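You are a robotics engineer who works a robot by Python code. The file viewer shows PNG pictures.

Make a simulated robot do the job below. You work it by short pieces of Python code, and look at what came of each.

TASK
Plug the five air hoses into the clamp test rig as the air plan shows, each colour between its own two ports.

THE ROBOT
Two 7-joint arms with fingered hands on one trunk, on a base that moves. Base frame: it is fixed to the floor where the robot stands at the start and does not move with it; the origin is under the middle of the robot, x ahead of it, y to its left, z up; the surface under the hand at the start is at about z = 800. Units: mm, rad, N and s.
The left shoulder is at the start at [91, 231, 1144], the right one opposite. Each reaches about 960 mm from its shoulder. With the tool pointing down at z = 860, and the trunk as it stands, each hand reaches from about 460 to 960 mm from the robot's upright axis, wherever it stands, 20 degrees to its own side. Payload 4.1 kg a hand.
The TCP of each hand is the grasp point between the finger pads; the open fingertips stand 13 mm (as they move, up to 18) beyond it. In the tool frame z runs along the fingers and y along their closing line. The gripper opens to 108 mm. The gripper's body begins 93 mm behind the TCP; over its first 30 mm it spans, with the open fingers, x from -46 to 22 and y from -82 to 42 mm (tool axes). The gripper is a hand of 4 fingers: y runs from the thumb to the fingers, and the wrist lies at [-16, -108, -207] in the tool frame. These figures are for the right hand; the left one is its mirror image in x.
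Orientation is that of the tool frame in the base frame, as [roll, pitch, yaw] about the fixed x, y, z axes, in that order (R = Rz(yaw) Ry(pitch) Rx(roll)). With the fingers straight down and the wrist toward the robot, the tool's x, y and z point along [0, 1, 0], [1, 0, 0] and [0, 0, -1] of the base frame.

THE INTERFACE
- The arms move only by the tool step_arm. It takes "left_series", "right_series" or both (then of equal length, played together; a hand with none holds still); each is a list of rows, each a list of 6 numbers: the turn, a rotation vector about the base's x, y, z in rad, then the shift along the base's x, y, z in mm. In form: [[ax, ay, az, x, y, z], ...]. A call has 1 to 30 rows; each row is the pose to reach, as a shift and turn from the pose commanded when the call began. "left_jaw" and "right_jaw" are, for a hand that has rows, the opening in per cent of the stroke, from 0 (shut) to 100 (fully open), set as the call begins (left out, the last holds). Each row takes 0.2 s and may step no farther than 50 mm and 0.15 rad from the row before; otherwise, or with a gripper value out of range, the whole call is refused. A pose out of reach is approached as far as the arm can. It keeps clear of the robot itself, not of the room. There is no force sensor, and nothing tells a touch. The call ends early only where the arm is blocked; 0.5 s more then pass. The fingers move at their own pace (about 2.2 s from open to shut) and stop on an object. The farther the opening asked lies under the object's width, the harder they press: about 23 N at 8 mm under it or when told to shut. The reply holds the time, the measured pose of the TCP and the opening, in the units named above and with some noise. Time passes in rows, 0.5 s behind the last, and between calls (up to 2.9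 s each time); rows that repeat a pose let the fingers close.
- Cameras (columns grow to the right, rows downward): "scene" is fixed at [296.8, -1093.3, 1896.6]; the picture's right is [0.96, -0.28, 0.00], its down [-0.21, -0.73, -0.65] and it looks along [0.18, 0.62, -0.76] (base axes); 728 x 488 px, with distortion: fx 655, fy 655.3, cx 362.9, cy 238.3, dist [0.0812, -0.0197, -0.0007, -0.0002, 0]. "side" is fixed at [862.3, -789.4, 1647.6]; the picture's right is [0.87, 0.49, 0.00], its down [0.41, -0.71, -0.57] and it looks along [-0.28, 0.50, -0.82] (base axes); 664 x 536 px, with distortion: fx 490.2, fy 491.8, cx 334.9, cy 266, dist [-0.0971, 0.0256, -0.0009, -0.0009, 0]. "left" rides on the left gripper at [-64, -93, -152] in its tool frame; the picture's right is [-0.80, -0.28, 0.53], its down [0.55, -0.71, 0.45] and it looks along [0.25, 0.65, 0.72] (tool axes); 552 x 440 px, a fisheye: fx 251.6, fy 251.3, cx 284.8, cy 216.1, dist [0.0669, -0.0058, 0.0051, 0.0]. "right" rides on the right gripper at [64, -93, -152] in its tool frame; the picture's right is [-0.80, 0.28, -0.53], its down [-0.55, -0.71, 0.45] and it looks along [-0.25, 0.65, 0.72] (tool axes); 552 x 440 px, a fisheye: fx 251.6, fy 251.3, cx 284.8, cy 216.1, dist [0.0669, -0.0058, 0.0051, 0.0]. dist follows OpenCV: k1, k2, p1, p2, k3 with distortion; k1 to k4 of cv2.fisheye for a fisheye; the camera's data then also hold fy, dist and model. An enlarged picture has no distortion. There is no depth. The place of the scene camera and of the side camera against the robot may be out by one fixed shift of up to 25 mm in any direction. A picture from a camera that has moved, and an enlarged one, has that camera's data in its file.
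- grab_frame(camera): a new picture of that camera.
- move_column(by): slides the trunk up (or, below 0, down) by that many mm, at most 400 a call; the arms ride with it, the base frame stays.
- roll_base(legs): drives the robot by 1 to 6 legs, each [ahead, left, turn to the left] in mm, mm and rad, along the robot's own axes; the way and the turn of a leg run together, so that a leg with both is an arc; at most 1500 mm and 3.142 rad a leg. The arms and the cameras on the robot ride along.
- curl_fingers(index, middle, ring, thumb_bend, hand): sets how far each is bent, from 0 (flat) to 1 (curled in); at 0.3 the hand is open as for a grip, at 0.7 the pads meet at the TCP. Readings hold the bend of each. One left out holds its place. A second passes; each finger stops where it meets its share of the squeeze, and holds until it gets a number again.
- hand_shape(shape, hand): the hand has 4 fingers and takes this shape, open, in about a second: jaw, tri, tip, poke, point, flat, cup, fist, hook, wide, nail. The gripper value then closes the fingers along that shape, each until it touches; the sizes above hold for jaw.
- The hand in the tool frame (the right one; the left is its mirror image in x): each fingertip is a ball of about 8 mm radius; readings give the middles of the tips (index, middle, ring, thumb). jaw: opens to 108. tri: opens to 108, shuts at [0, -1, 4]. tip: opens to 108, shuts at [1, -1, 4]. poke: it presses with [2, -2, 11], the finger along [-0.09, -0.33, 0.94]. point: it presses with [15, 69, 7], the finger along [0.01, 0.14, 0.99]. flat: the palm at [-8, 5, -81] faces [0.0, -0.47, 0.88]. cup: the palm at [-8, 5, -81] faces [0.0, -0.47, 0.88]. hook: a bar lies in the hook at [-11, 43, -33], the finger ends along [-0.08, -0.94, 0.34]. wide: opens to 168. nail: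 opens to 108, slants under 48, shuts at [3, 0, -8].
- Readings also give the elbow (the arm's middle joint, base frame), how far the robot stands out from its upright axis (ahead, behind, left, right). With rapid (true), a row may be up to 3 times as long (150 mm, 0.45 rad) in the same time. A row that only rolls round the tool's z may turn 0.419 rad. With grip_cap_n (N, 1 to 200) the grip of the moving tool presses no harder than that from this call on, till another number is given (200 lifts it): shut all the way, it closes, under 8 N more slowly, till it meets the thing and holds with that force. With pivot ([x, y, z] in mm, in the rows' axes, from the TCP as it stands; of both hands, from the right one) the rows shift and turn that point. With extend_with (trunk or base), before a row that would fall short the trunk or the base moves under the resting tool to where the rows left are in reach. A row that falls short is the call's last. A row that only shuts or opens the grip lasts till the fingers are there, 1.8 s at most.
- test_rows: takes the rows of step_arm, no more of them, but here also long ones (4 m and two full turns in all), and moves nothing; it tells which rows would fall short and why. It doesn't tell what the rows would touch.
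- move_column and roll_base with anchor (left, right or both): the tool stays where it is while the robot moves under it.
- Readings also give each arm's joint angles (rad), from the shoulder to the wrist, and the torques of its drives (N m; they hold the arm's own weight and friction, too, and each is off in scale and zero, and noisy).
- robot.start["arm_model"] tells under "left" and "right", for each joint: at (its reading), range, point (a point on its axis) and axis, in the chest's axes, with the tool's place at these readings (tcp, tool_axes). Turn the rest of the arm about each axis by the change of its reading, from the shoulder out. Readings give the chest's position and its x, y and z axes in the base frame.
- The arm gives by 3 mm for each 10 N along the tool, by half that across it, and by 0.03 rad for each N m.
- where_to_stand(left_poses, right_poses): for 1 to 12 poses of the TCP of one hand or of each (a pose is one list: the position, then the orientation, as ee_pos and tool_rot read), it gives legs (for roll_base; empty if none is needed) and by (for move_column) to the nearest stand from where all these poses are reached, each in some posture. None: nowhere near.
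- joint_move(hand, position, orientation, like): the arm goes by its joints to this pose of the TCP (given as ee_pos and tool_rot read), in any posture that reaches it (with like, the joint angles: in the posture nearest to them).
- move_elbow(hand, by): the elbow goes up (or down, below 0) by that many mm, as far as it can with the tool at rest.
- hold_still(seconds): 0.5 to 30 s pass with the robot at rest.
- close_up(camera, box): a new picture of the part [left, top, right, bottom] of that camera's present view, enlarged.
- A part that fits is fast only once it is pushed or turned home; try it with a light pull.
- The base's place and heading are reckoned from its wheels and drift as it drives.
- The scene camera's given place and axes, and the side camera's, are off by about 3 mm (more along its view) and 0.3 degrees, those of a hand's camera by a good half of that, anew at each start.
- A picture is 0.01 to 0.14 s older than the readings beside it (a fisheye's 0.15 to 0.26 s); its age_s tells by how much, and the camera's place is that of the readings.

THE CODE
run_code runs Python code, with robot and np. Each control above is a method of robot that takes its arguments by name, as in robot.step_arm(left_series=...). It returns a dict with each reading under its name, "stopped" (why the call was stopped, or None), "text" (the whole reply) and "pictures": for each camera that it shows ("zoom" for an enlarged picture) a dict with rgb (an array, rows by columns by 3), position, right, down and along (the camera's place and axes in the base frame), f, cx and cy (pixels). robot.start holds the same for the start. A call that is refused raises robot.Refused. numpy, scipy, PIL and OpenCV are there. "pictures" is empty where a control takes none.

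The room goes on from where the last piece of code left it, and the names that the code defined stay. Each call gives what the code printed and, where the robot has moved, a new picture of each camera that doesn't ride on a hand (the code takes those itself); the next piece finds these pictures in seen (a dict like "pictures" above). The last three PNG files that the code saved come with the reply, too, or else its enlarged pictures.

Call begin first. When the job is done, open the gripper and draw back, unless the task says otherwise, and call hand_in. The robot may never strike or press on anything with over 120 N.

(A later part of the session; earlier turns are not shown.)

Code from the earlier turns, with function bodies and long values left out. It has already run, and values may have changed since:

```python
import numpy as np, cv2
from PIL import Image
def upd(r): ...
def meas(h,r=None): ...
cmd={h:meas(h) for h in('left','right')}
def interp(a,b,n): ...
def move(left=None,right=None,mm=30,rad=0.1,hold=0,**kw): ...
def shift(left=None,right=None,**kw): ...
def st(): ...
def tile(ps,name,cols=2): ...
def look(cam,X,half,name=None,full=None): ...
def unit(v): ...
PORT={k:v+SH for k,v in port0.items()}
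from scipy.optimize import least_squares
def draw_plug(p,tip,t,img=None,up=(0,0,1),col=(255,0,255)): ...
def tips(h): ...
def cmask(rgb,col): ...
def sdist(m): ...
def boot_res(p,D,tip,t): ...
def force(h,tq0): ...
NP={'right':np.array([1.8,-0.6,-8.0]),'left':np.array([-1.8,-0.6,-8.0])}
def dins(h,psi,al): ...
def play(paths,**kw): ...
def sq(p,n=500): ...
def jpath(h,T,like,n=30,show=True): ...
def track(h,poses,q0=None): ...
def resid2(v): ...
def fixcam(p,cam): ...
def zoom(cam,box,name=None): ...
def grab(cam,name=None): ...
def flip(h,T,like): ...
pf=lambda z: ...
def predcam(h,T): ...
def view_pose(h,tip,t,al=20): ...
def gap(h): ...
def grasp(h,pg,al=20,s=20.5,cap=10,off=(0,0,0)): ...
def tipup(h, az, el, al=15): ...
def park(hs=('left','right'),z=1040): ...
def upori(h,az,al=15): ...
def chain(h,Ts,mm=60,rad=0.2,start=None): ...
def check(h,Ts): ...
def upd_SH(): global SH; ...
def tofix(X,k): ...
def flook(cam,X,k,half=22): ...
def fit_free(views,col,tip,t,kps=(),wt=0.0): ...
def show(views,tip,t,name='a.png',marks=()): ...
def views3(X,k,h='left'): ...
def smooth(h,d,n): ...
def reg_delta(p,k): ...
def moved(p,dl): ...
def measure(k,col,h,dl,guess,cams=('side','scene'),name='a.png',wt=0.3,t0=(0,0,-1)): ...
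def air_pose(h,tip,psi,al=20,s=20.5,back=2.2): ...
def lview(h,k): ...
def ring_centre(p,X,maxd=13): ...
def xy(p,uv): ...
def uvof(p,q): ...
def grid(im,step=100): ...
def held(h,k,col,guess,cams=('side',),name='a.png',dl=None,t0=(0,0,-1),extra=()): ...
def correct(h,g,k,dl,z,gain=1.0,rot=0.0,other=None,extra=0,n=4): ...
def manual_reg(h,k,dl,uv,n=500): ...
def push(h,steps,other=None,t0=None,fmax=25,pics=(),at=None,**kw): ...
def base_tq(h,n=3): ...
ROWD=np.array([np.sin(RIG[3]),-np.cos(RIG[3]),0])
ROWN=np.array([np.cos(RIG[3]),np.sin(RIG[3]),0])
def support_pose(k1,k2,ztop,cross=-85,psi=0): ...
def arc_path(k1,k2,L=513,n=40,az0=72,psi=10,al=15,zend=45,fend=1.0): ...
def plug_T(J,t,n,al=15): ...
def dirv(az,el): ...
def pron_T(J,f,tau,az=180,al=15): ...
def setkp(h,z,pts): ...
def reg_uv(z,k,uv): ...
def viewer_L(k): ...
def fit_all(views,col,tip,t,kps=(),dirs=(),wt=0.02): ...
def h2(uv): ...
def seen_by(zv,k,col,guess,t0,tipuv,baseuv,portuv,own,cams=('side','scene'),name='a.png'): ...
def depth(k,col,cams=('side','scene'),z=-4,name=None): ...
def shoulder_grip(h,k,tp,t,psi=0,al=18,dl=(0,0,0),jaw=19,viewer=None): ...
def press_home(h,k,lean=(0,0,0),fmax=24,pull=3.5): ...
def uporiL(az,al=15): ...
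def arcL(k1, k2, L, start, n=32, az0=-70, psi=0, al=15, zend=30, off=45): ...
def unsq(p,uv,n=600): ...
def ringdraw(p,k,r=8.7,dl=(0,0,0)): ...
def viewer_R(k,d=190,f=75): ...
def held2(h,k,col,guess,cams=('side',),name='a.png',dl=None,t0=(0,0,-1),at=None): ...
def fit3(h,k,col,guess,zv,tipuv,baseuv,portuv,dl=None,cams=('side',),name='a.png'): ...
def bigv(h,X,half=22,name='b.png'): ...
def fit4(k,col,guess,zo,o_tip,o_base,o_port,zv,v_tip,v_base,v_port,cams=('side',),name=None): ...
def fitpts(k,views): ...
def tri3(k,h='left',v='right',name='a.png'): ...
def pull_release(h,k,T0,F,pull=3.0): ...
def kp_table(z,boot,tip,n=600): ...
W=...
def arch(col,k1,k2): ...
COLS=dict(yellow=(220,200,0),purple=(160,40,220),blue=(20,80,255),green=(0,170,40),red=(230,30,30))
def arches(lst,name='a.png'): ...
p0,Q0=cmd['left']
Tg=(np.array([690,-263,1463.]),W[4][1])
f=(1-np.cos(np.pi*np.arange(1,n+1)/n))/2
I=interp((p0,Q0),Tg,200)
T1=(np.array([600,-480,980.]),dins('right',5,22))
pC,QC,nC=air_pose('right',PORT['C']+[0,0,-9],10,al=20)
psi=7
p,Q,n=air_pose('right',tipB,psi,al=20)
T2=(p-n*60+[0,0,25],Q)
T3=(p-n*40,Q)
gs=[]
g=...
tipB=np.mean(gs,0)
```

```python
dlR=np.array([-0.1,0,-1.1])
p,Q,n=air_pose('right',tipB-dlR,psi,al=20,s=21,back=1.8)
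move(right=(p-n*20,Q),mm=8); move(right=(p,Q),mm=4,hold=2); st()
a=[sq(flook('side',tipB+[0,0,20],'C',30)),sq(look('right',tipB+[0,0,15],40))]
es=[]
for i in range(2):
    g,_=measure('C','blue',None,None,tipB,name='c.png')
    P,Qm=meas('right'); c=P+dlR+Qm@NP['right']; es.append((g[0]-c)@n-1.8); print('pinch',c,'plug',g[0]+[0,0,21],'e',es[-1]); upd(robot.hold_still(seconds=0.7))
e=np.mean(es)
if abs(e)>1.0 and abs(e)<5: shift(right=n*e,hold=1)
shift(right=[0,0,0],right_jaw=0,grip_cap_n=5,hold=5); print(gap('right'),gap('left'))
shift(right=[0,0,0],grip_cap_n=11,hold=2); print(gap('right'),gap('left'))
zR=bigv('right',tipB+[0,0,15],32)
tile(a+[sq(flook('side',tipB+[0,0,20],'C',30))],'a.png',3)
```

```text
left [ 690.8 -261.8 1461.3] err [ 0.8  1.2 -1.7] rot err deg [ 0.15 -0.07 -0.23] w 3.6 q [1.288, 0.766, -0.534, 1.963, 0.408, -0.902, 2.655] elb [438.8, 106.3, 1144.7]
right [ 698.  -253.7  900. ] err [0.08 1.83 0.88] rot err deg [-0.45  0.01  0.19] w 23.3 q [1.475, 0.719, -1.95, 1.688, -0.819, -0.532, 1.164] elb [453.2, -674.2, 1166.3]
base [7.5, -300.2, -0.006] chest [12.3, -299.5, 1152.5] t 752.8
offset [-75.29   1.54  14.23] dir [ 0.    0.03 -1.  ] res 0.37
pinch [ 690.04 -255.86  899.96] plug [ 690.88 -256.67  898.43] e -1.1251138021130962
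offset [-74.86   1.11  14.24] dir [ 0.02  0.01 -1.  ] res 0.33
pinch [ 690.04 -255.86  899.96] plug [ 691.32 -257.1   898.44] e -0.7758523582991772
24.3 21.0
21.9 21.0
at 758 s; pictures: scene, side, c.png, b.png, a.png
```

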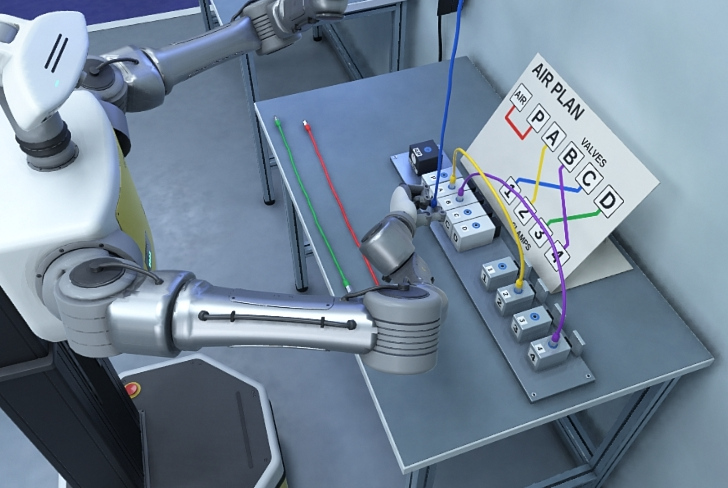

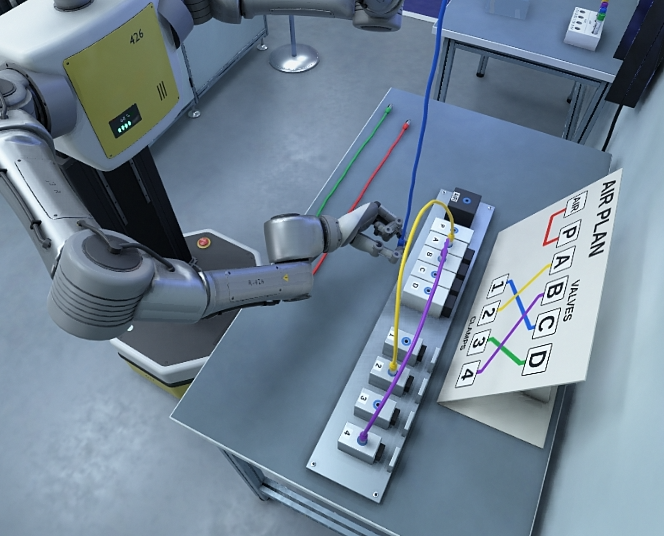

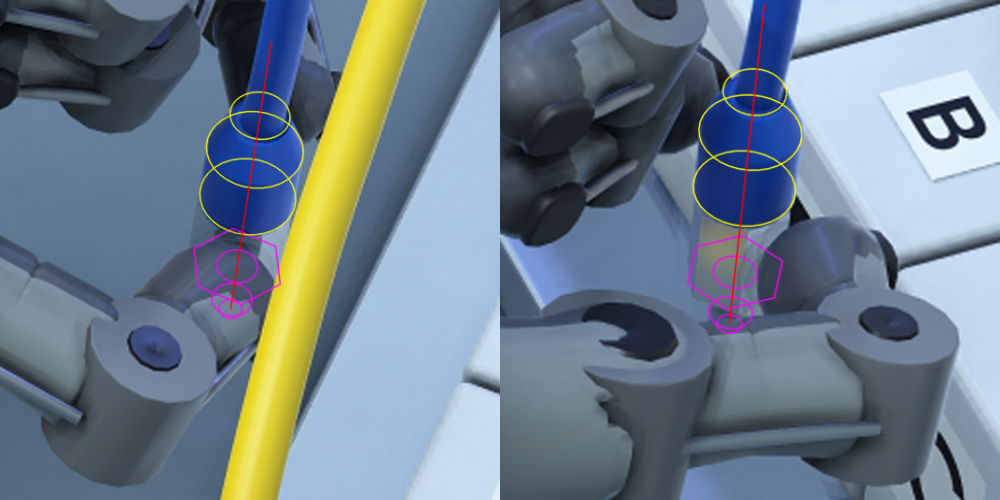

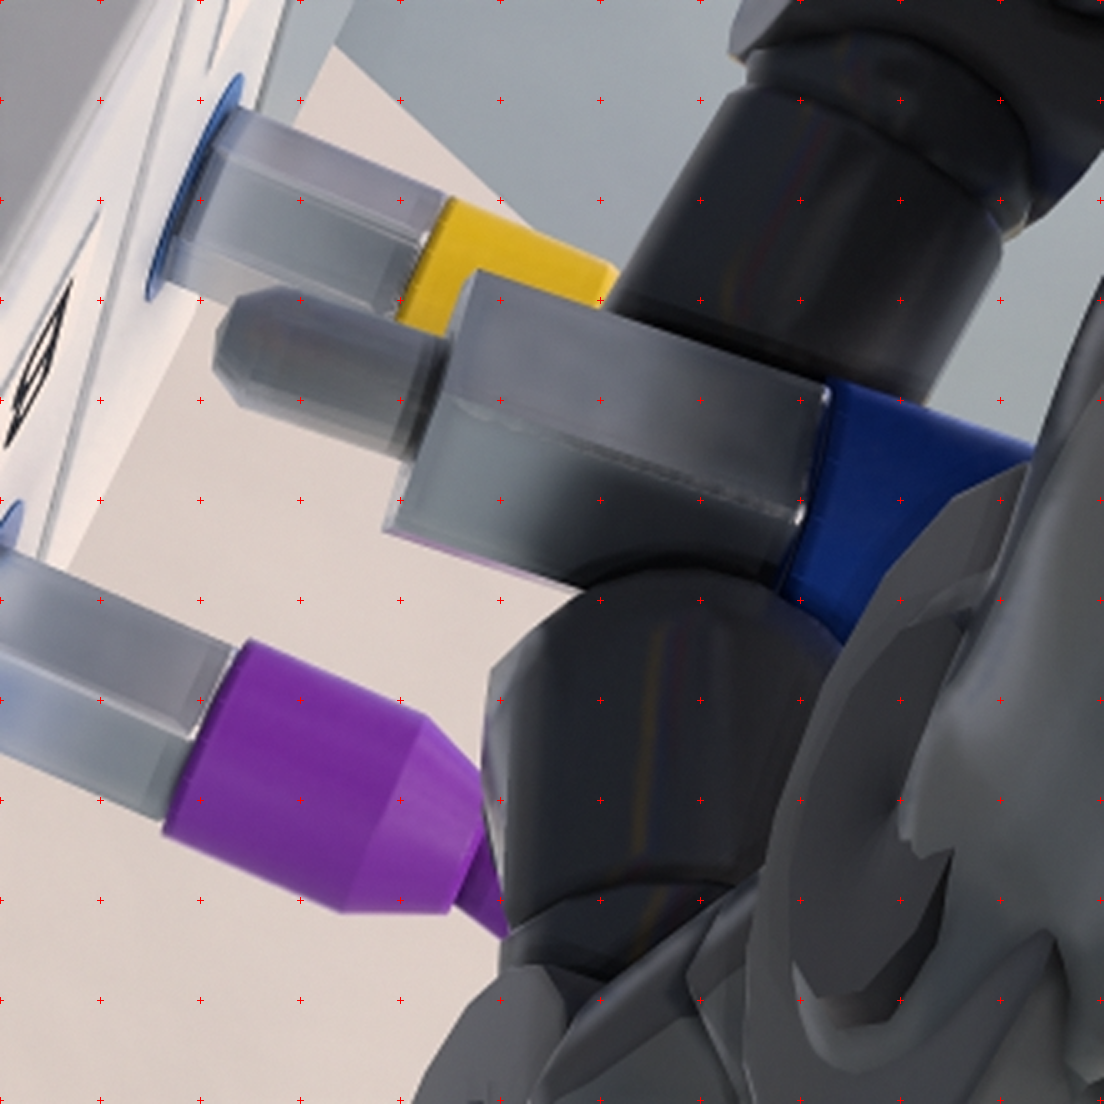

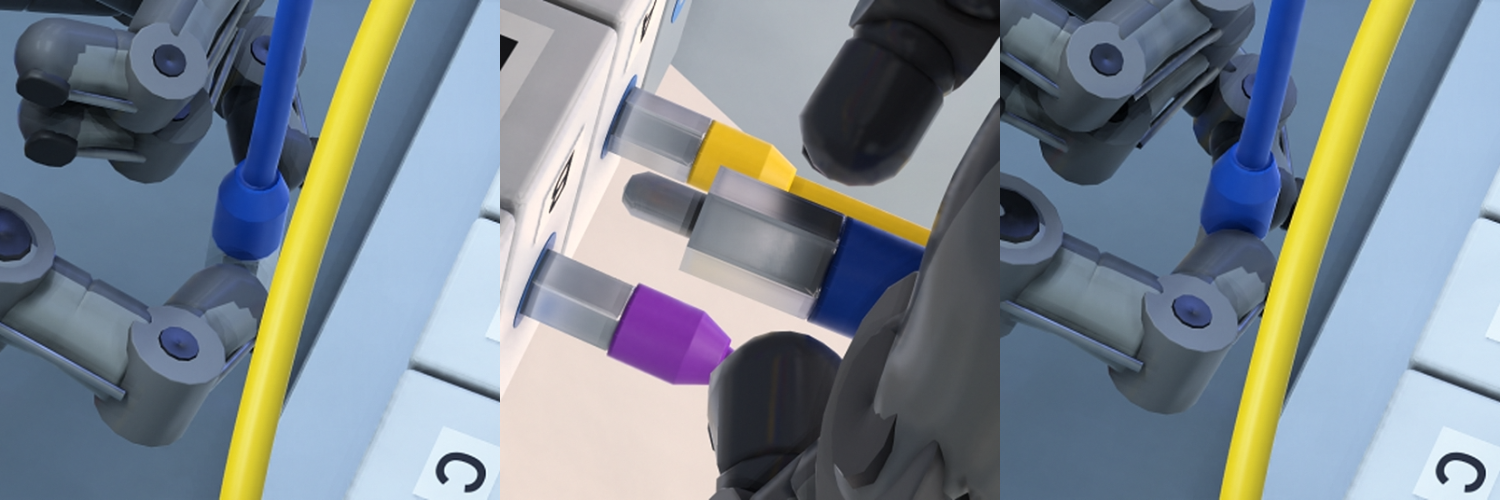

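```python
shift(right=[0,0,0],right_jaw=21,hold=3); shift(right=-n*2.0+np.array([0,0,-0.7]),hold=6)
es=[]
for i in range(3):
    g,_=measure('C','blue',None,None,tipB,name='c.png')
    P,Qm=meas('right'); c=P+dlR+Qm@NP['right']; es.append((g[0]-c)@n-2.8); print('pinch',c,'plug',g[0]+[0,0,21],'e',es[-1]); upd(robot.hold_still(seconds=0.5))
e=np.mean(es)
if abs(e)>1.0 and abs(e)<5: shift(right=n*e,hold=1)
shift(right=[0,0,0],right_jaw=0,grip_cap_n=5,hold=5); print(gap('right'),gap('left'))
shift(right=[0,0,0],grip_cap_n=11,hold=2); print(gap('right'),gap('left'))
zR=bigv('right',tipB+[0,0,15],32)
tile([sq(flook('side',tipB+[0,0,20],'C',30))],'c.png',1)
```

```text
offset [-75.87   1.82  14.05] dir [-0.01  0.03 -1.  ] res 0.37
pinch [ 688.54 -256.56  897.86] plug [ 690.31 -256.39  898.25] e -1.0311793864428913
offset [-75.93   1.1   14.18] dir [-0.    0.01 -1.  ] res 0.41
pinch [ 688.54 -256.56  897.86] plug [ 690.25 -257.1   898.38] e -1.2227955484627817
offset [-75.24  -0.24  14.37] dir [ 0.01 -0.02 -1.  ] res 0.36
pinch [ 688.54 -256.56  897.86] plug [ 690.94 -258.45  898.57] e -0.8001347872743585
23.299999999999997 21.0
21.6 21.0
at 768 s; pictures: scene, side, b.png, c.png
```

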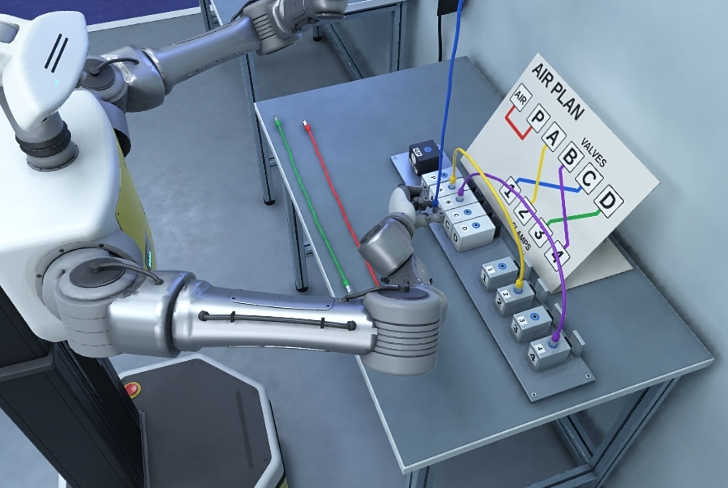

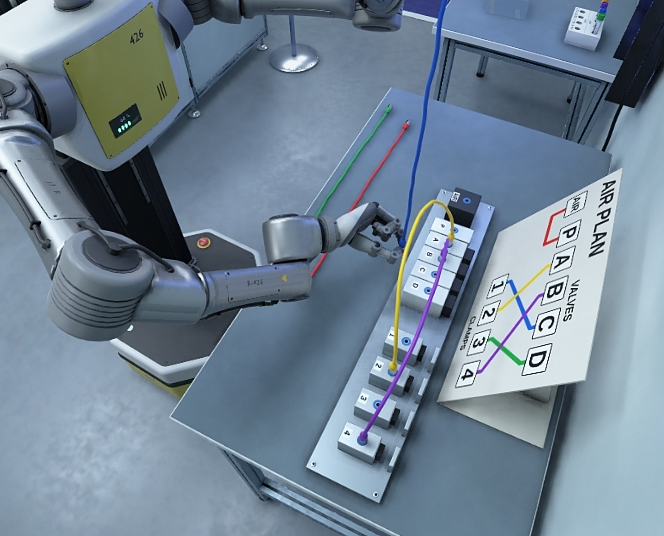

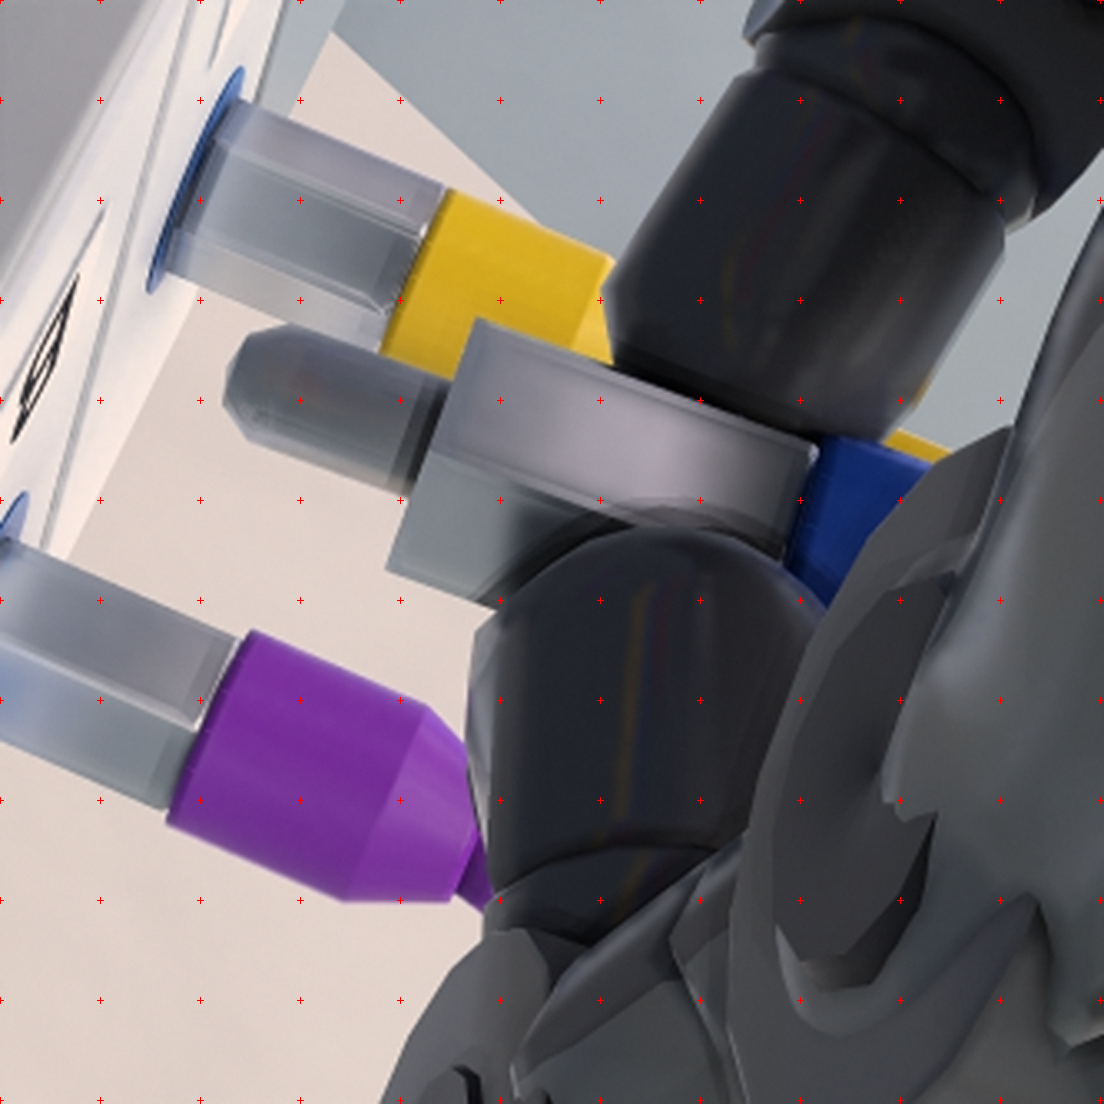

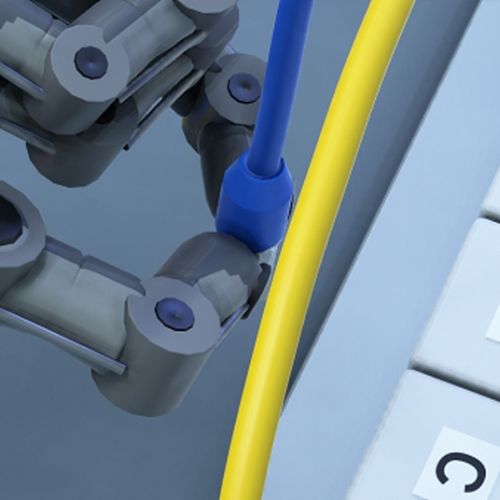

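```python
setkp('right',zR,[((232,372),0.3),((432,444),10),((774,571),26)])
g,dl=held2('right','C','blue',g[0],cams=('side','scene'),dl=dlR,name=None,at=tipB+[0,0,15])
d=PORT['C']+[0,0,16]-g[0]; print(d)
shift(left=[0,0,-4],right=[0,0,0])
shift(left=[d[0]-28,d[1],d[2]-2],right=d,mm=7,hold=2)
st(); print(gap('right'),gap('left'))
zR=bigv('right',PORT['C']+[0,0,10],32)
g,dl=held2('right','C','blue',PORT['C']+[0,0,16],cams=('side','scene'))
```

```text
offset [-74.4    3.31  12.57] tilt [ 1.95 -1.02] res 0.49
[74.4  -3.31  3.43]
left [ 736.  -268.1 1459.6] err [-0.4  -1.79 -0.83] rot err deg [ 0.15 -0.07 -0.23] w 4.7 q [1.293, 0.695, -0.531, 1.815, 0.41, -0.812, 2.571] elb [452.4, 82.0, 1142.6]
right [ 770.5 -257.4  903.1] err [1.14 2.02 1.25] rot err deg [-0.45  0.01  0.19] w 5.1 q [1.363, 0.679, -1.719, 1.393, -1.121, -0.251, 1.382] elb [453.9, -667.5, 1130.3]
base [7.5, -300.2, -0.006] chest [12.1, -298.1, 1156.0] t 773.3
21.6 19.4
reg [ 0.6  -0.66  0.01] 17.2 offset [ 0.21 -0.13 18.72] tilt [ 2.56 -1.88] res 0.41
at 773 s; pictures: scene, side, b.png, a.png
```

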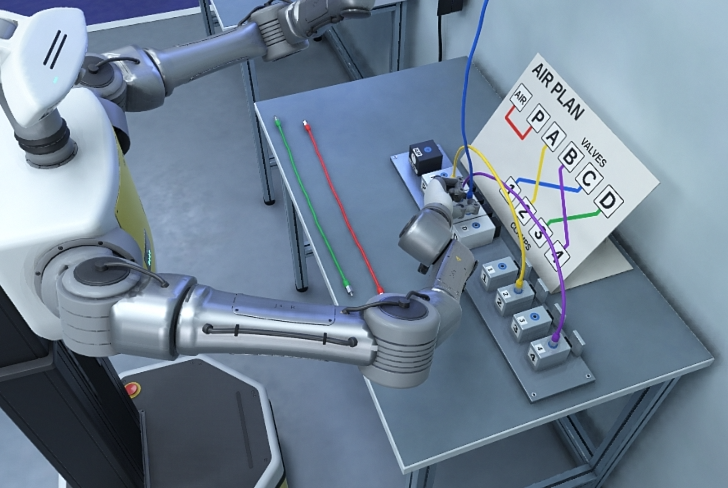

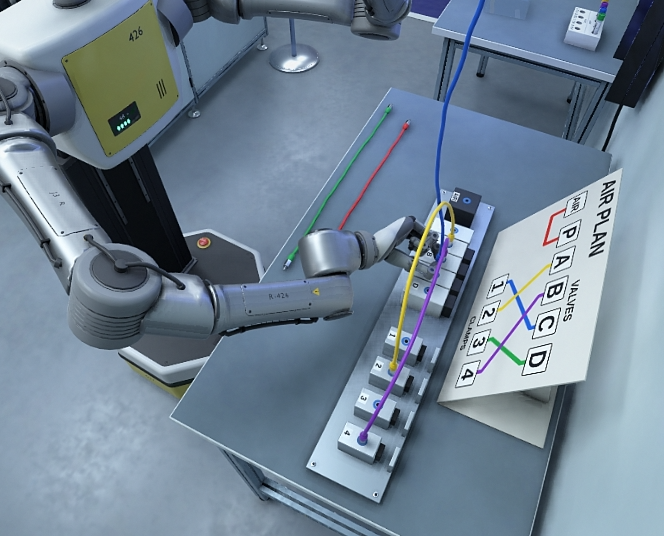

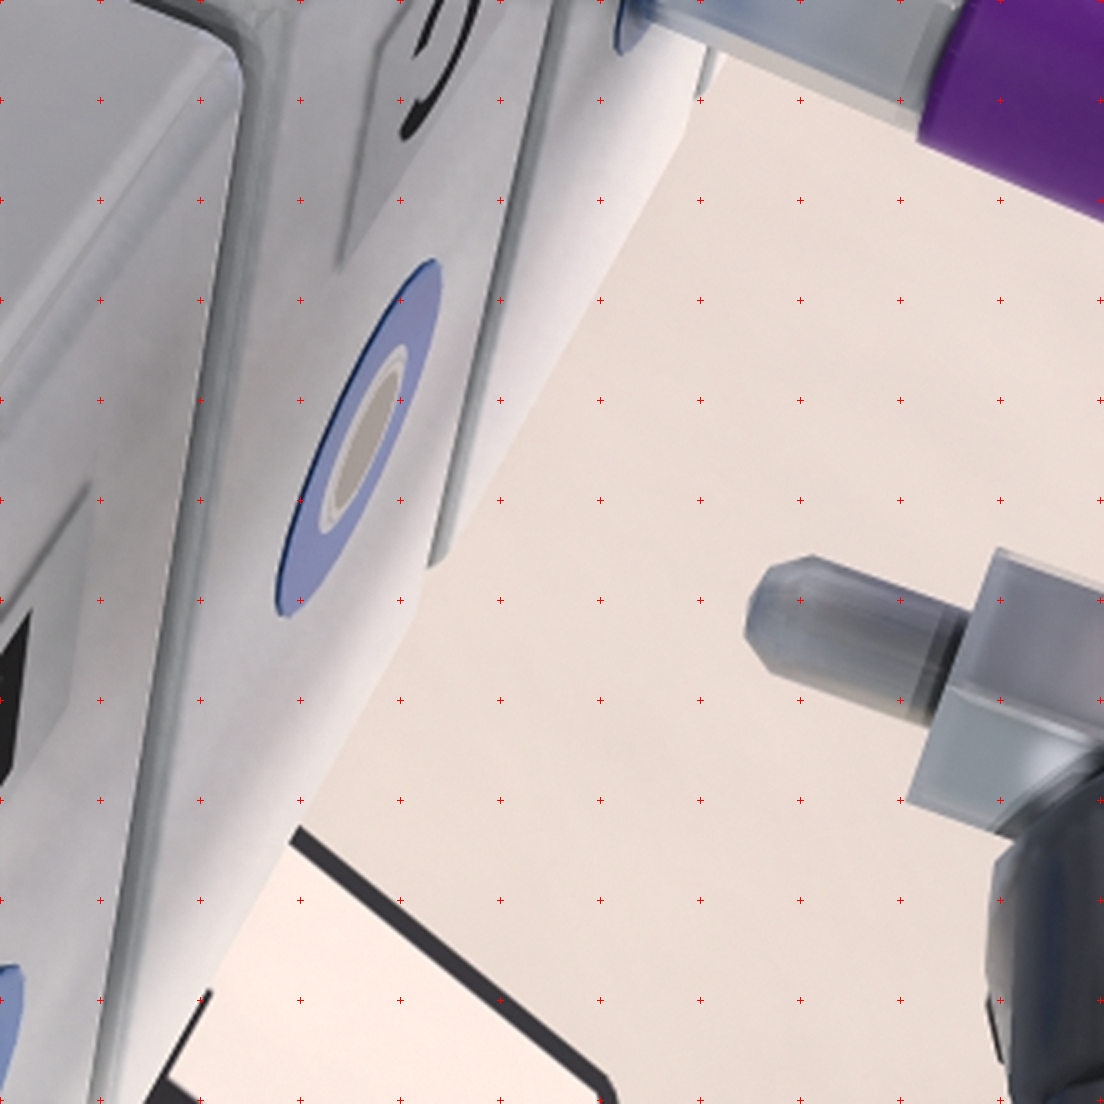

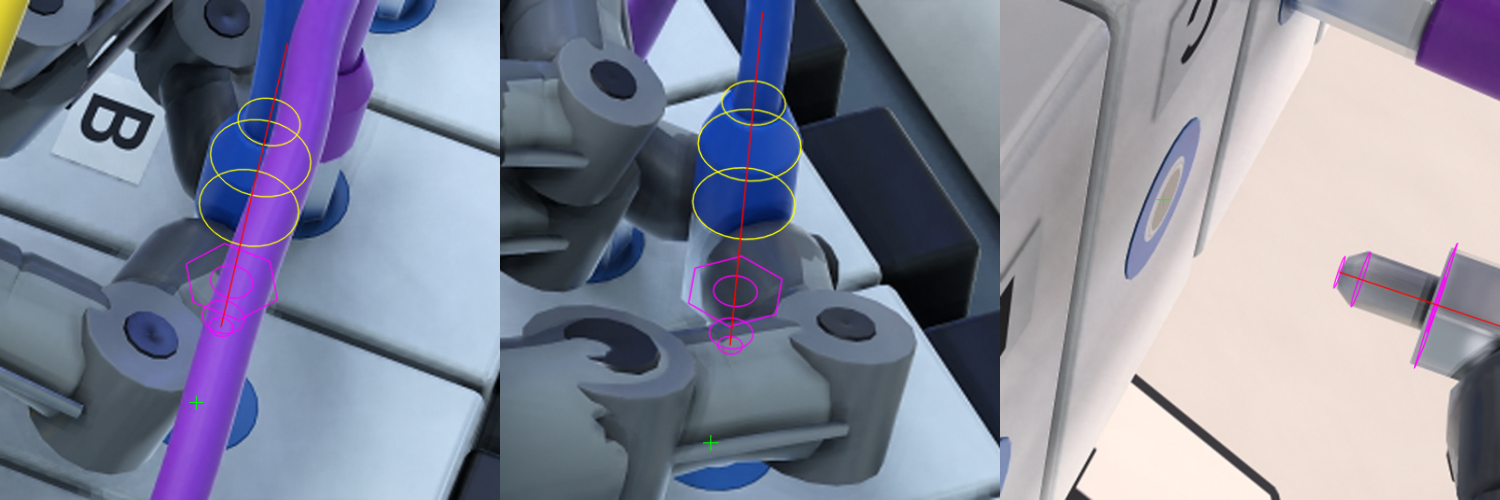

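```python
a=sq(look('left',meas('left')[0],36)); print(tips('left')[[0,3]])
e=correct('right',g,'C',dl,11,rot=0.85)
b=sq(look('left',meas('left')[0],36)); print(tips('left')[[0,3]],gap('left'))
g,dl=held2('right','C','blue',e,cams=('side','scene'))
tile([a,b],'b.png')
```

```text
[[ -3.7   8.7  -7.7]
 [ -1.8 -10.7  -9.2]]
[[ -3.7   8.7  -7.7]
 [ -1.8 -10.7  -9.2]] 19.4
reg [-0.67  0.5  -1.23] 17.3 offset [ 0.59 -0.22 10.75] tilt [ 1.23 -0.11] res 0.46
at 775 s; pictures: scene, side, a.png, b.png
```

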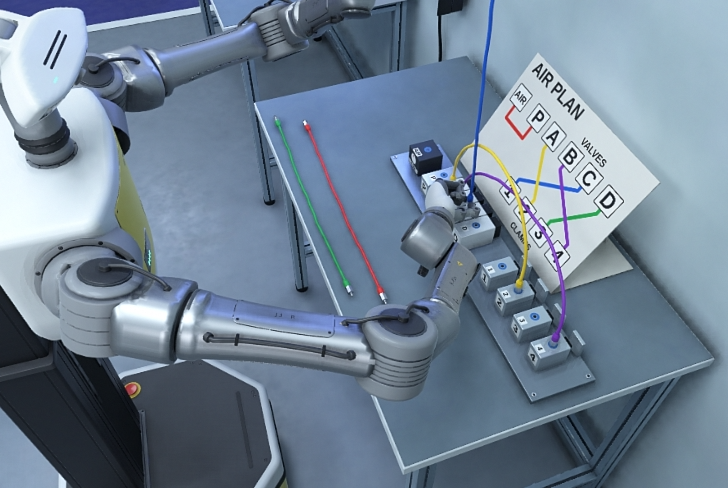

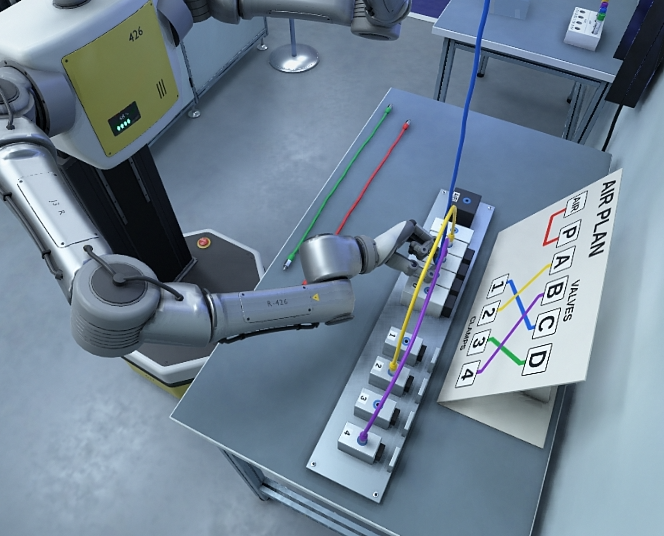

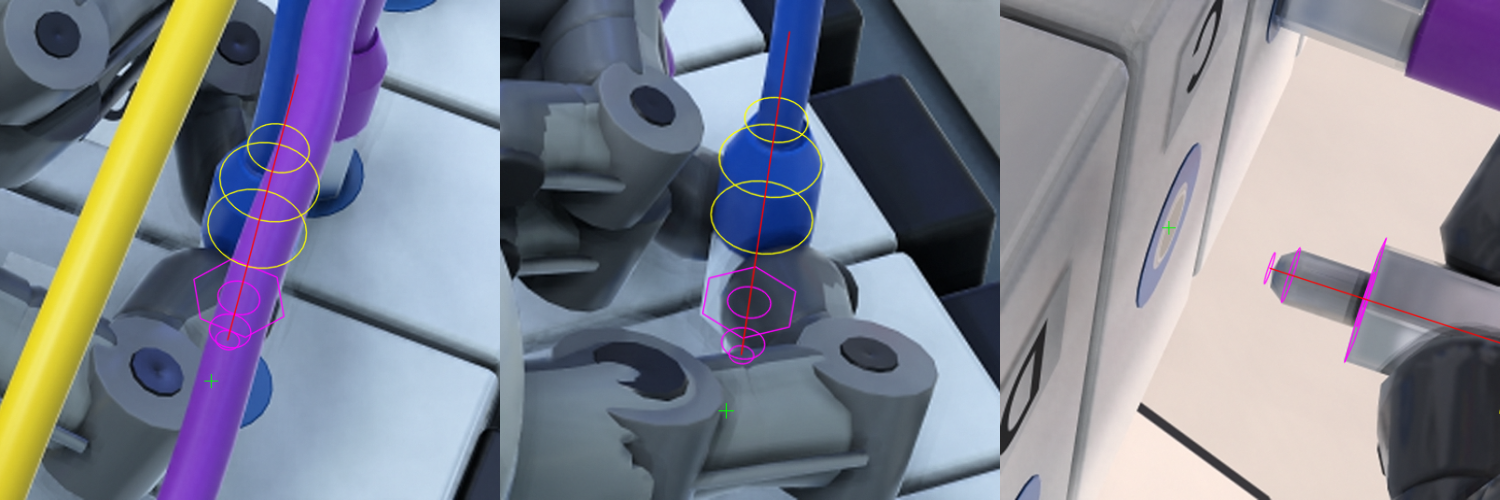

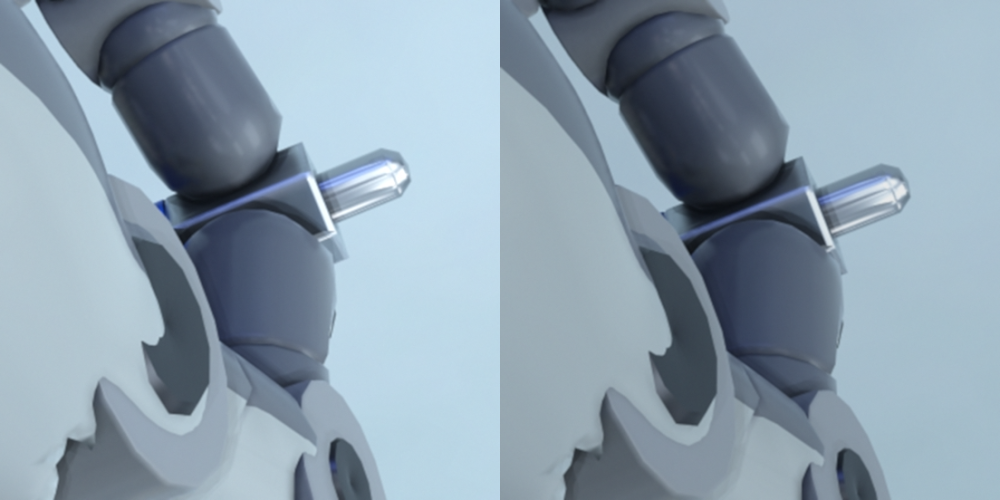

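```python
e=correct('right',g,'C',dl,3.5,rot=0.7,other='left',extra=2.5)
T0=base_tq('right',3)
ims=push('right',[2.5,2,2,2,1.5,1.5,1.5],other='left',t0=T0,fmax=7.5,pics=(0,2,3,4,5,6),at=PORT['C']+[0,0,8])
tile(ims,'a.png',3)
tp,t,V=depth('C','blue',cams=('scene',)); show(V,tp,t,'b.png'); print(gap('left'),gap('right'))
```

```text
2.5 F [-0.6  0.2 -0. ] lag [ 1.1 -0.5  0.1] tips [3.4, 10.4, -6.8] [1.3, -11.2, -9.0]
4.5 F [-0.3  1.1  1.6] lag [ 0.7 -0.5  0.6] tips [3.4, 10.4, -6.8] [2.0, -9.7, -8.4]
6.5 F [-2.1 -0.   4.3] lag [1.1 1.  0.8] tips [3.4, 10.4, -6.8] [2.0, -9.7, -8.4]
8.5 F [-3.3 -1.   6.3] lag [-0.1 -0.5  1.3] tips [3.4, 10.4, -6.8] [2.0, -9.7, -8.4]
10.0 F [-1.  -0.1  6.3] lag [1.3 0.3 2.5] tips [3.4, 10.4, -6.8] [2.0, -9.7, -8.4]
11.5 F [-0.8 -0.2  7.3] lag [0.7 0.3 3.4] tips [3.4, 10.4, -6.8] [2.0, -9.7, -8.4]
13.0 F [-2.2 -0.5  5.9] lag [0.6 1.9 2.5] tips [2.6, 10.6, -7.7] [2.0, -9.7, -8.4]
tip z -4.6 tilt [-6.1  0.7] res 0.35
19.9 20.299999999999997
at 784 s; pictures: scene, side, a.png, b.png
```

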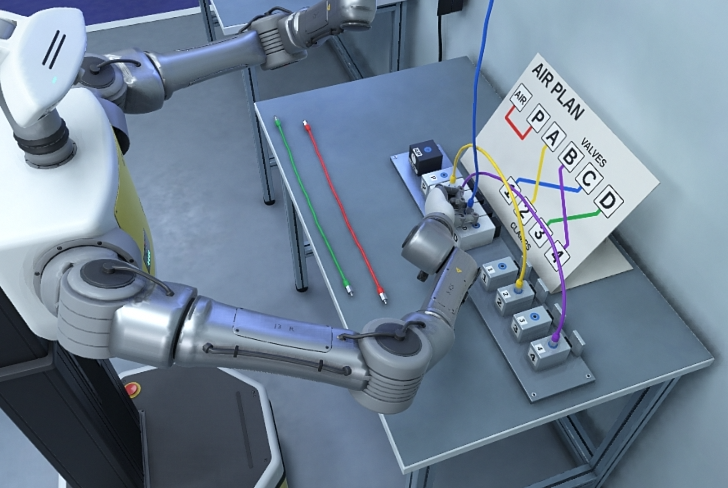

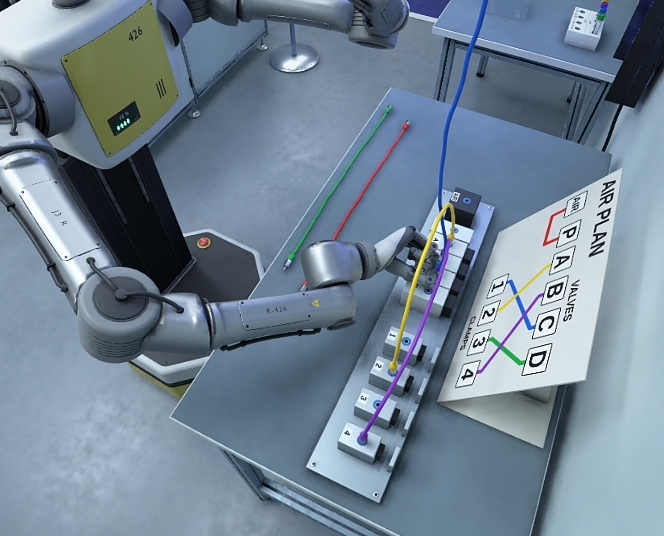

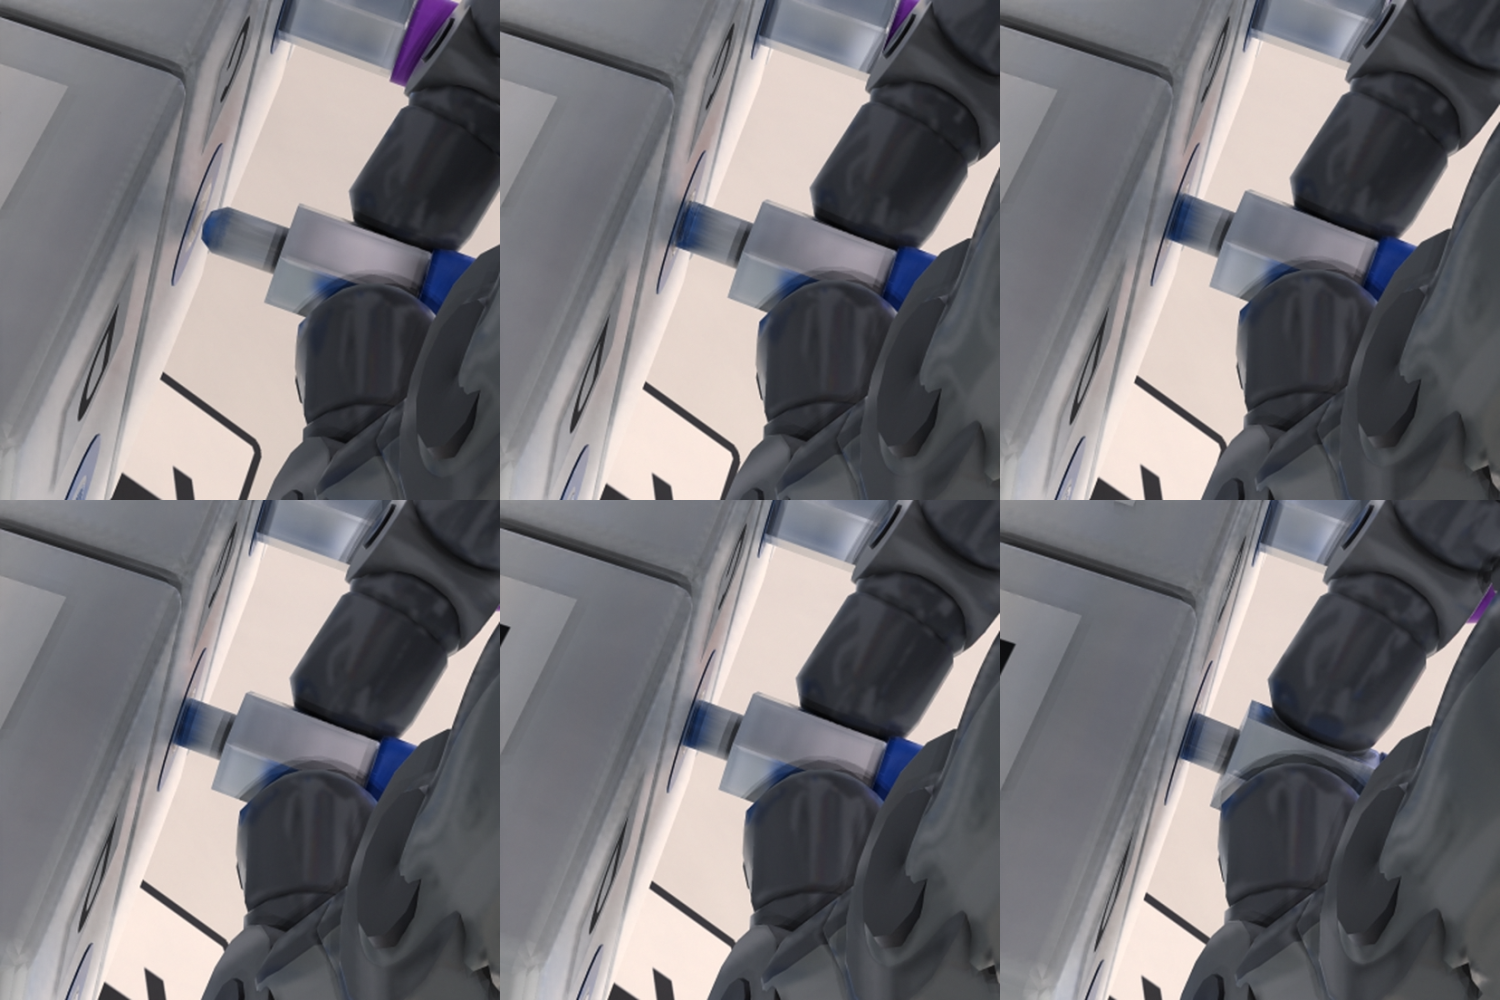

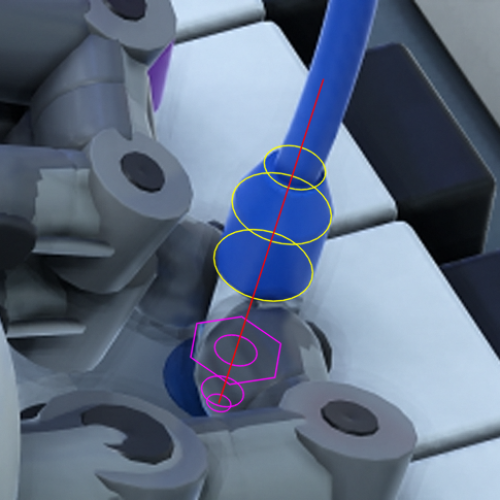

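```python
shift(right=[-2.2,-0.3,-0.5],left=[0,0,1.0]); print(force('right',T0))
tp,t,V=depth('C','blue',cams=('scene',)); ims=[sq(look('right',PORT['C']+[0,0,10],38))]
shift(right=[0,0,3.0]); print(force('right',T0))
shift(right=[0,0,0],right_jaw=16,hold=3); print(gap('right'),gap('left'))
ims.append(sq(look('right',PORT['C']+[0,0,12],38)))
tp,t,V=depth('C','blue',cams=('scene',),z=-4.5); ims.append(sq(draw_plug(V[0],tp,t))); ims.append(sq(flook('side',PORT['C']+[0,0,24],'C')))
tile(ims,'a.png',2)
```

```text
[-0.38  1.82  4.69]
tip z -4.7 tilt [-1.1  1.2] res 0.35
[ 2.06  3.85 -2.09]
33.9 19.9
tip z -5.0 tilt [-4.5  2.7] res 0.48
at 789 s; pictures: scene, side, a.png
```

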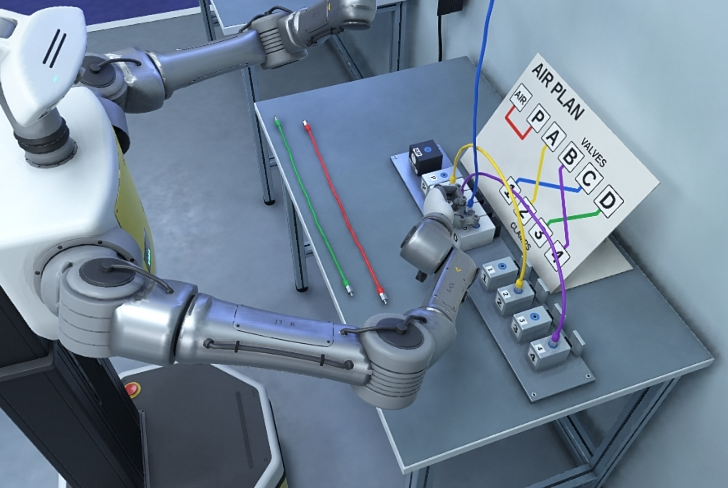

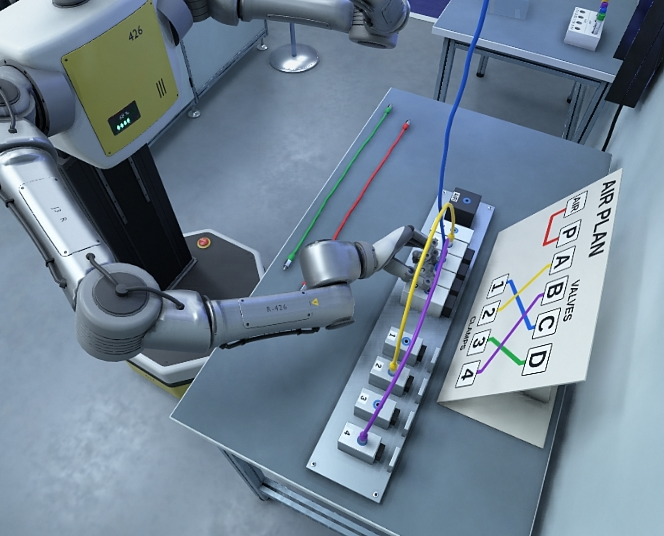

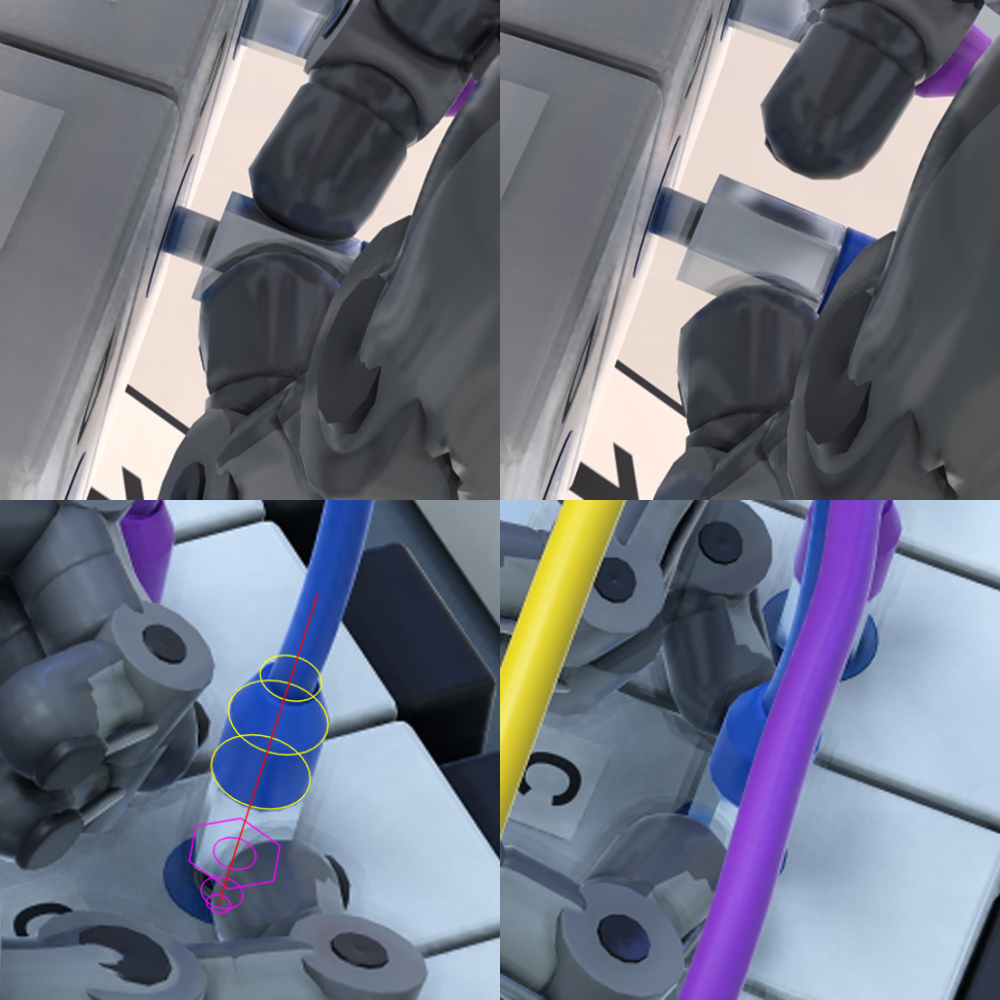

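```python
def stand_fit(h,k,col,cams,dl0,z=-4.5,name='a.png',extra=()):
    zo=look(h,PORT[k]+[0,0,22],38); r=reg_delta(zo,k); dl=r[0] if r is not None and np.linalg.norm(r[0]-dl0)<3.5 else dl0; print('reg',r)
    V=[flook(c,PORT[k]+[0,0,24],k) for c in cams]+[moved(zo,dl)]+list(extra); Ds=[sdist(cmask(p['rgb'],col)) for p in V]
    def mk(v): t=unit([v[1]/30,v[2]/30,-1]); return PORT[k]+t*(-v[0]),t
    fn=lambda v:np.concatenate([boot_res(p,D,*mk(v)) for p,D in zip(V,Ds)]+[v[1:]*0.05])
    f=least_squares(fn,[z,0,0],loss='soft_l1',f_scale=0.3); f=least_squares(fn,f.x,loss='cauchy',f_scale=0.3)
    tp,t=mk(f.x); top=tp-t*44; P,Qm=meas(h); c=P+dl+Qm@tips(h)[[0,3]].mean(0)
    print('tip z',round(f.x[0],1),'top',(top-PORT[k]).round(1),'pinch',(c-PORT[k]).round(1),'res',np.median(np.abs(f.fun)).round(2))
    if name: show(V,tp,t,name,marks=[PORT[k]])
    return top-PORT[k],c-PORT[k],dl
top=tp-t*44; top[1]=PORT['C'][1]+0.5*(top[1]-PORT['C'][1])
p,Q,n=air_pose('right',top-dlR*0.5,psi,al=18,s=5.8,back=-1.5)
shift(right=[0,0,0],right_jaw=17,hold=1)
move(right=(cmd['right'][0]+[0,0,p[2]-cmd['right'][0][2]],Q),mm=8,rad=0.05); move(right=(p,Q),mm=3,hold=1)
tpo,c,dl=stand_fit('right','C','blue',('scene',),dlR); st()
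```

```text
reg (array([ 0.12, -0.24, -0.45]), np.float64(17.013308497004697))
tip z -4.7 top [ 1.3 -2.3 39.2] pinch [ 3.6 -0.5 43.5] res 0.81
left [ 736.8 -266.3 1437.5] err [ 0.4   0.01 -1.18] rot err deg [ 0.15 -0.07 -0.23] w 4.0 q [1.239, 0.681, -0.524, 1.841, 0.372, -0.801, 2.569] elb [449.3, 84.3, 1122.1]
right [ 777.3 -256.4  906.5] err [-1.39  0.28 -1.14] rot err deg [-0.29  0.04  0.1 ] w 18.0 q [1.326, 0.667, -1.658, 1.356, -1.189, -0.236, 1.393] elb [452.4, -665.8, 1116.9]
base [7.5, -300.2, -0.006] chest [12.5, -298.0, 1157.8] t 793.1
at 793 s; pictures: scene, side, a.png
```

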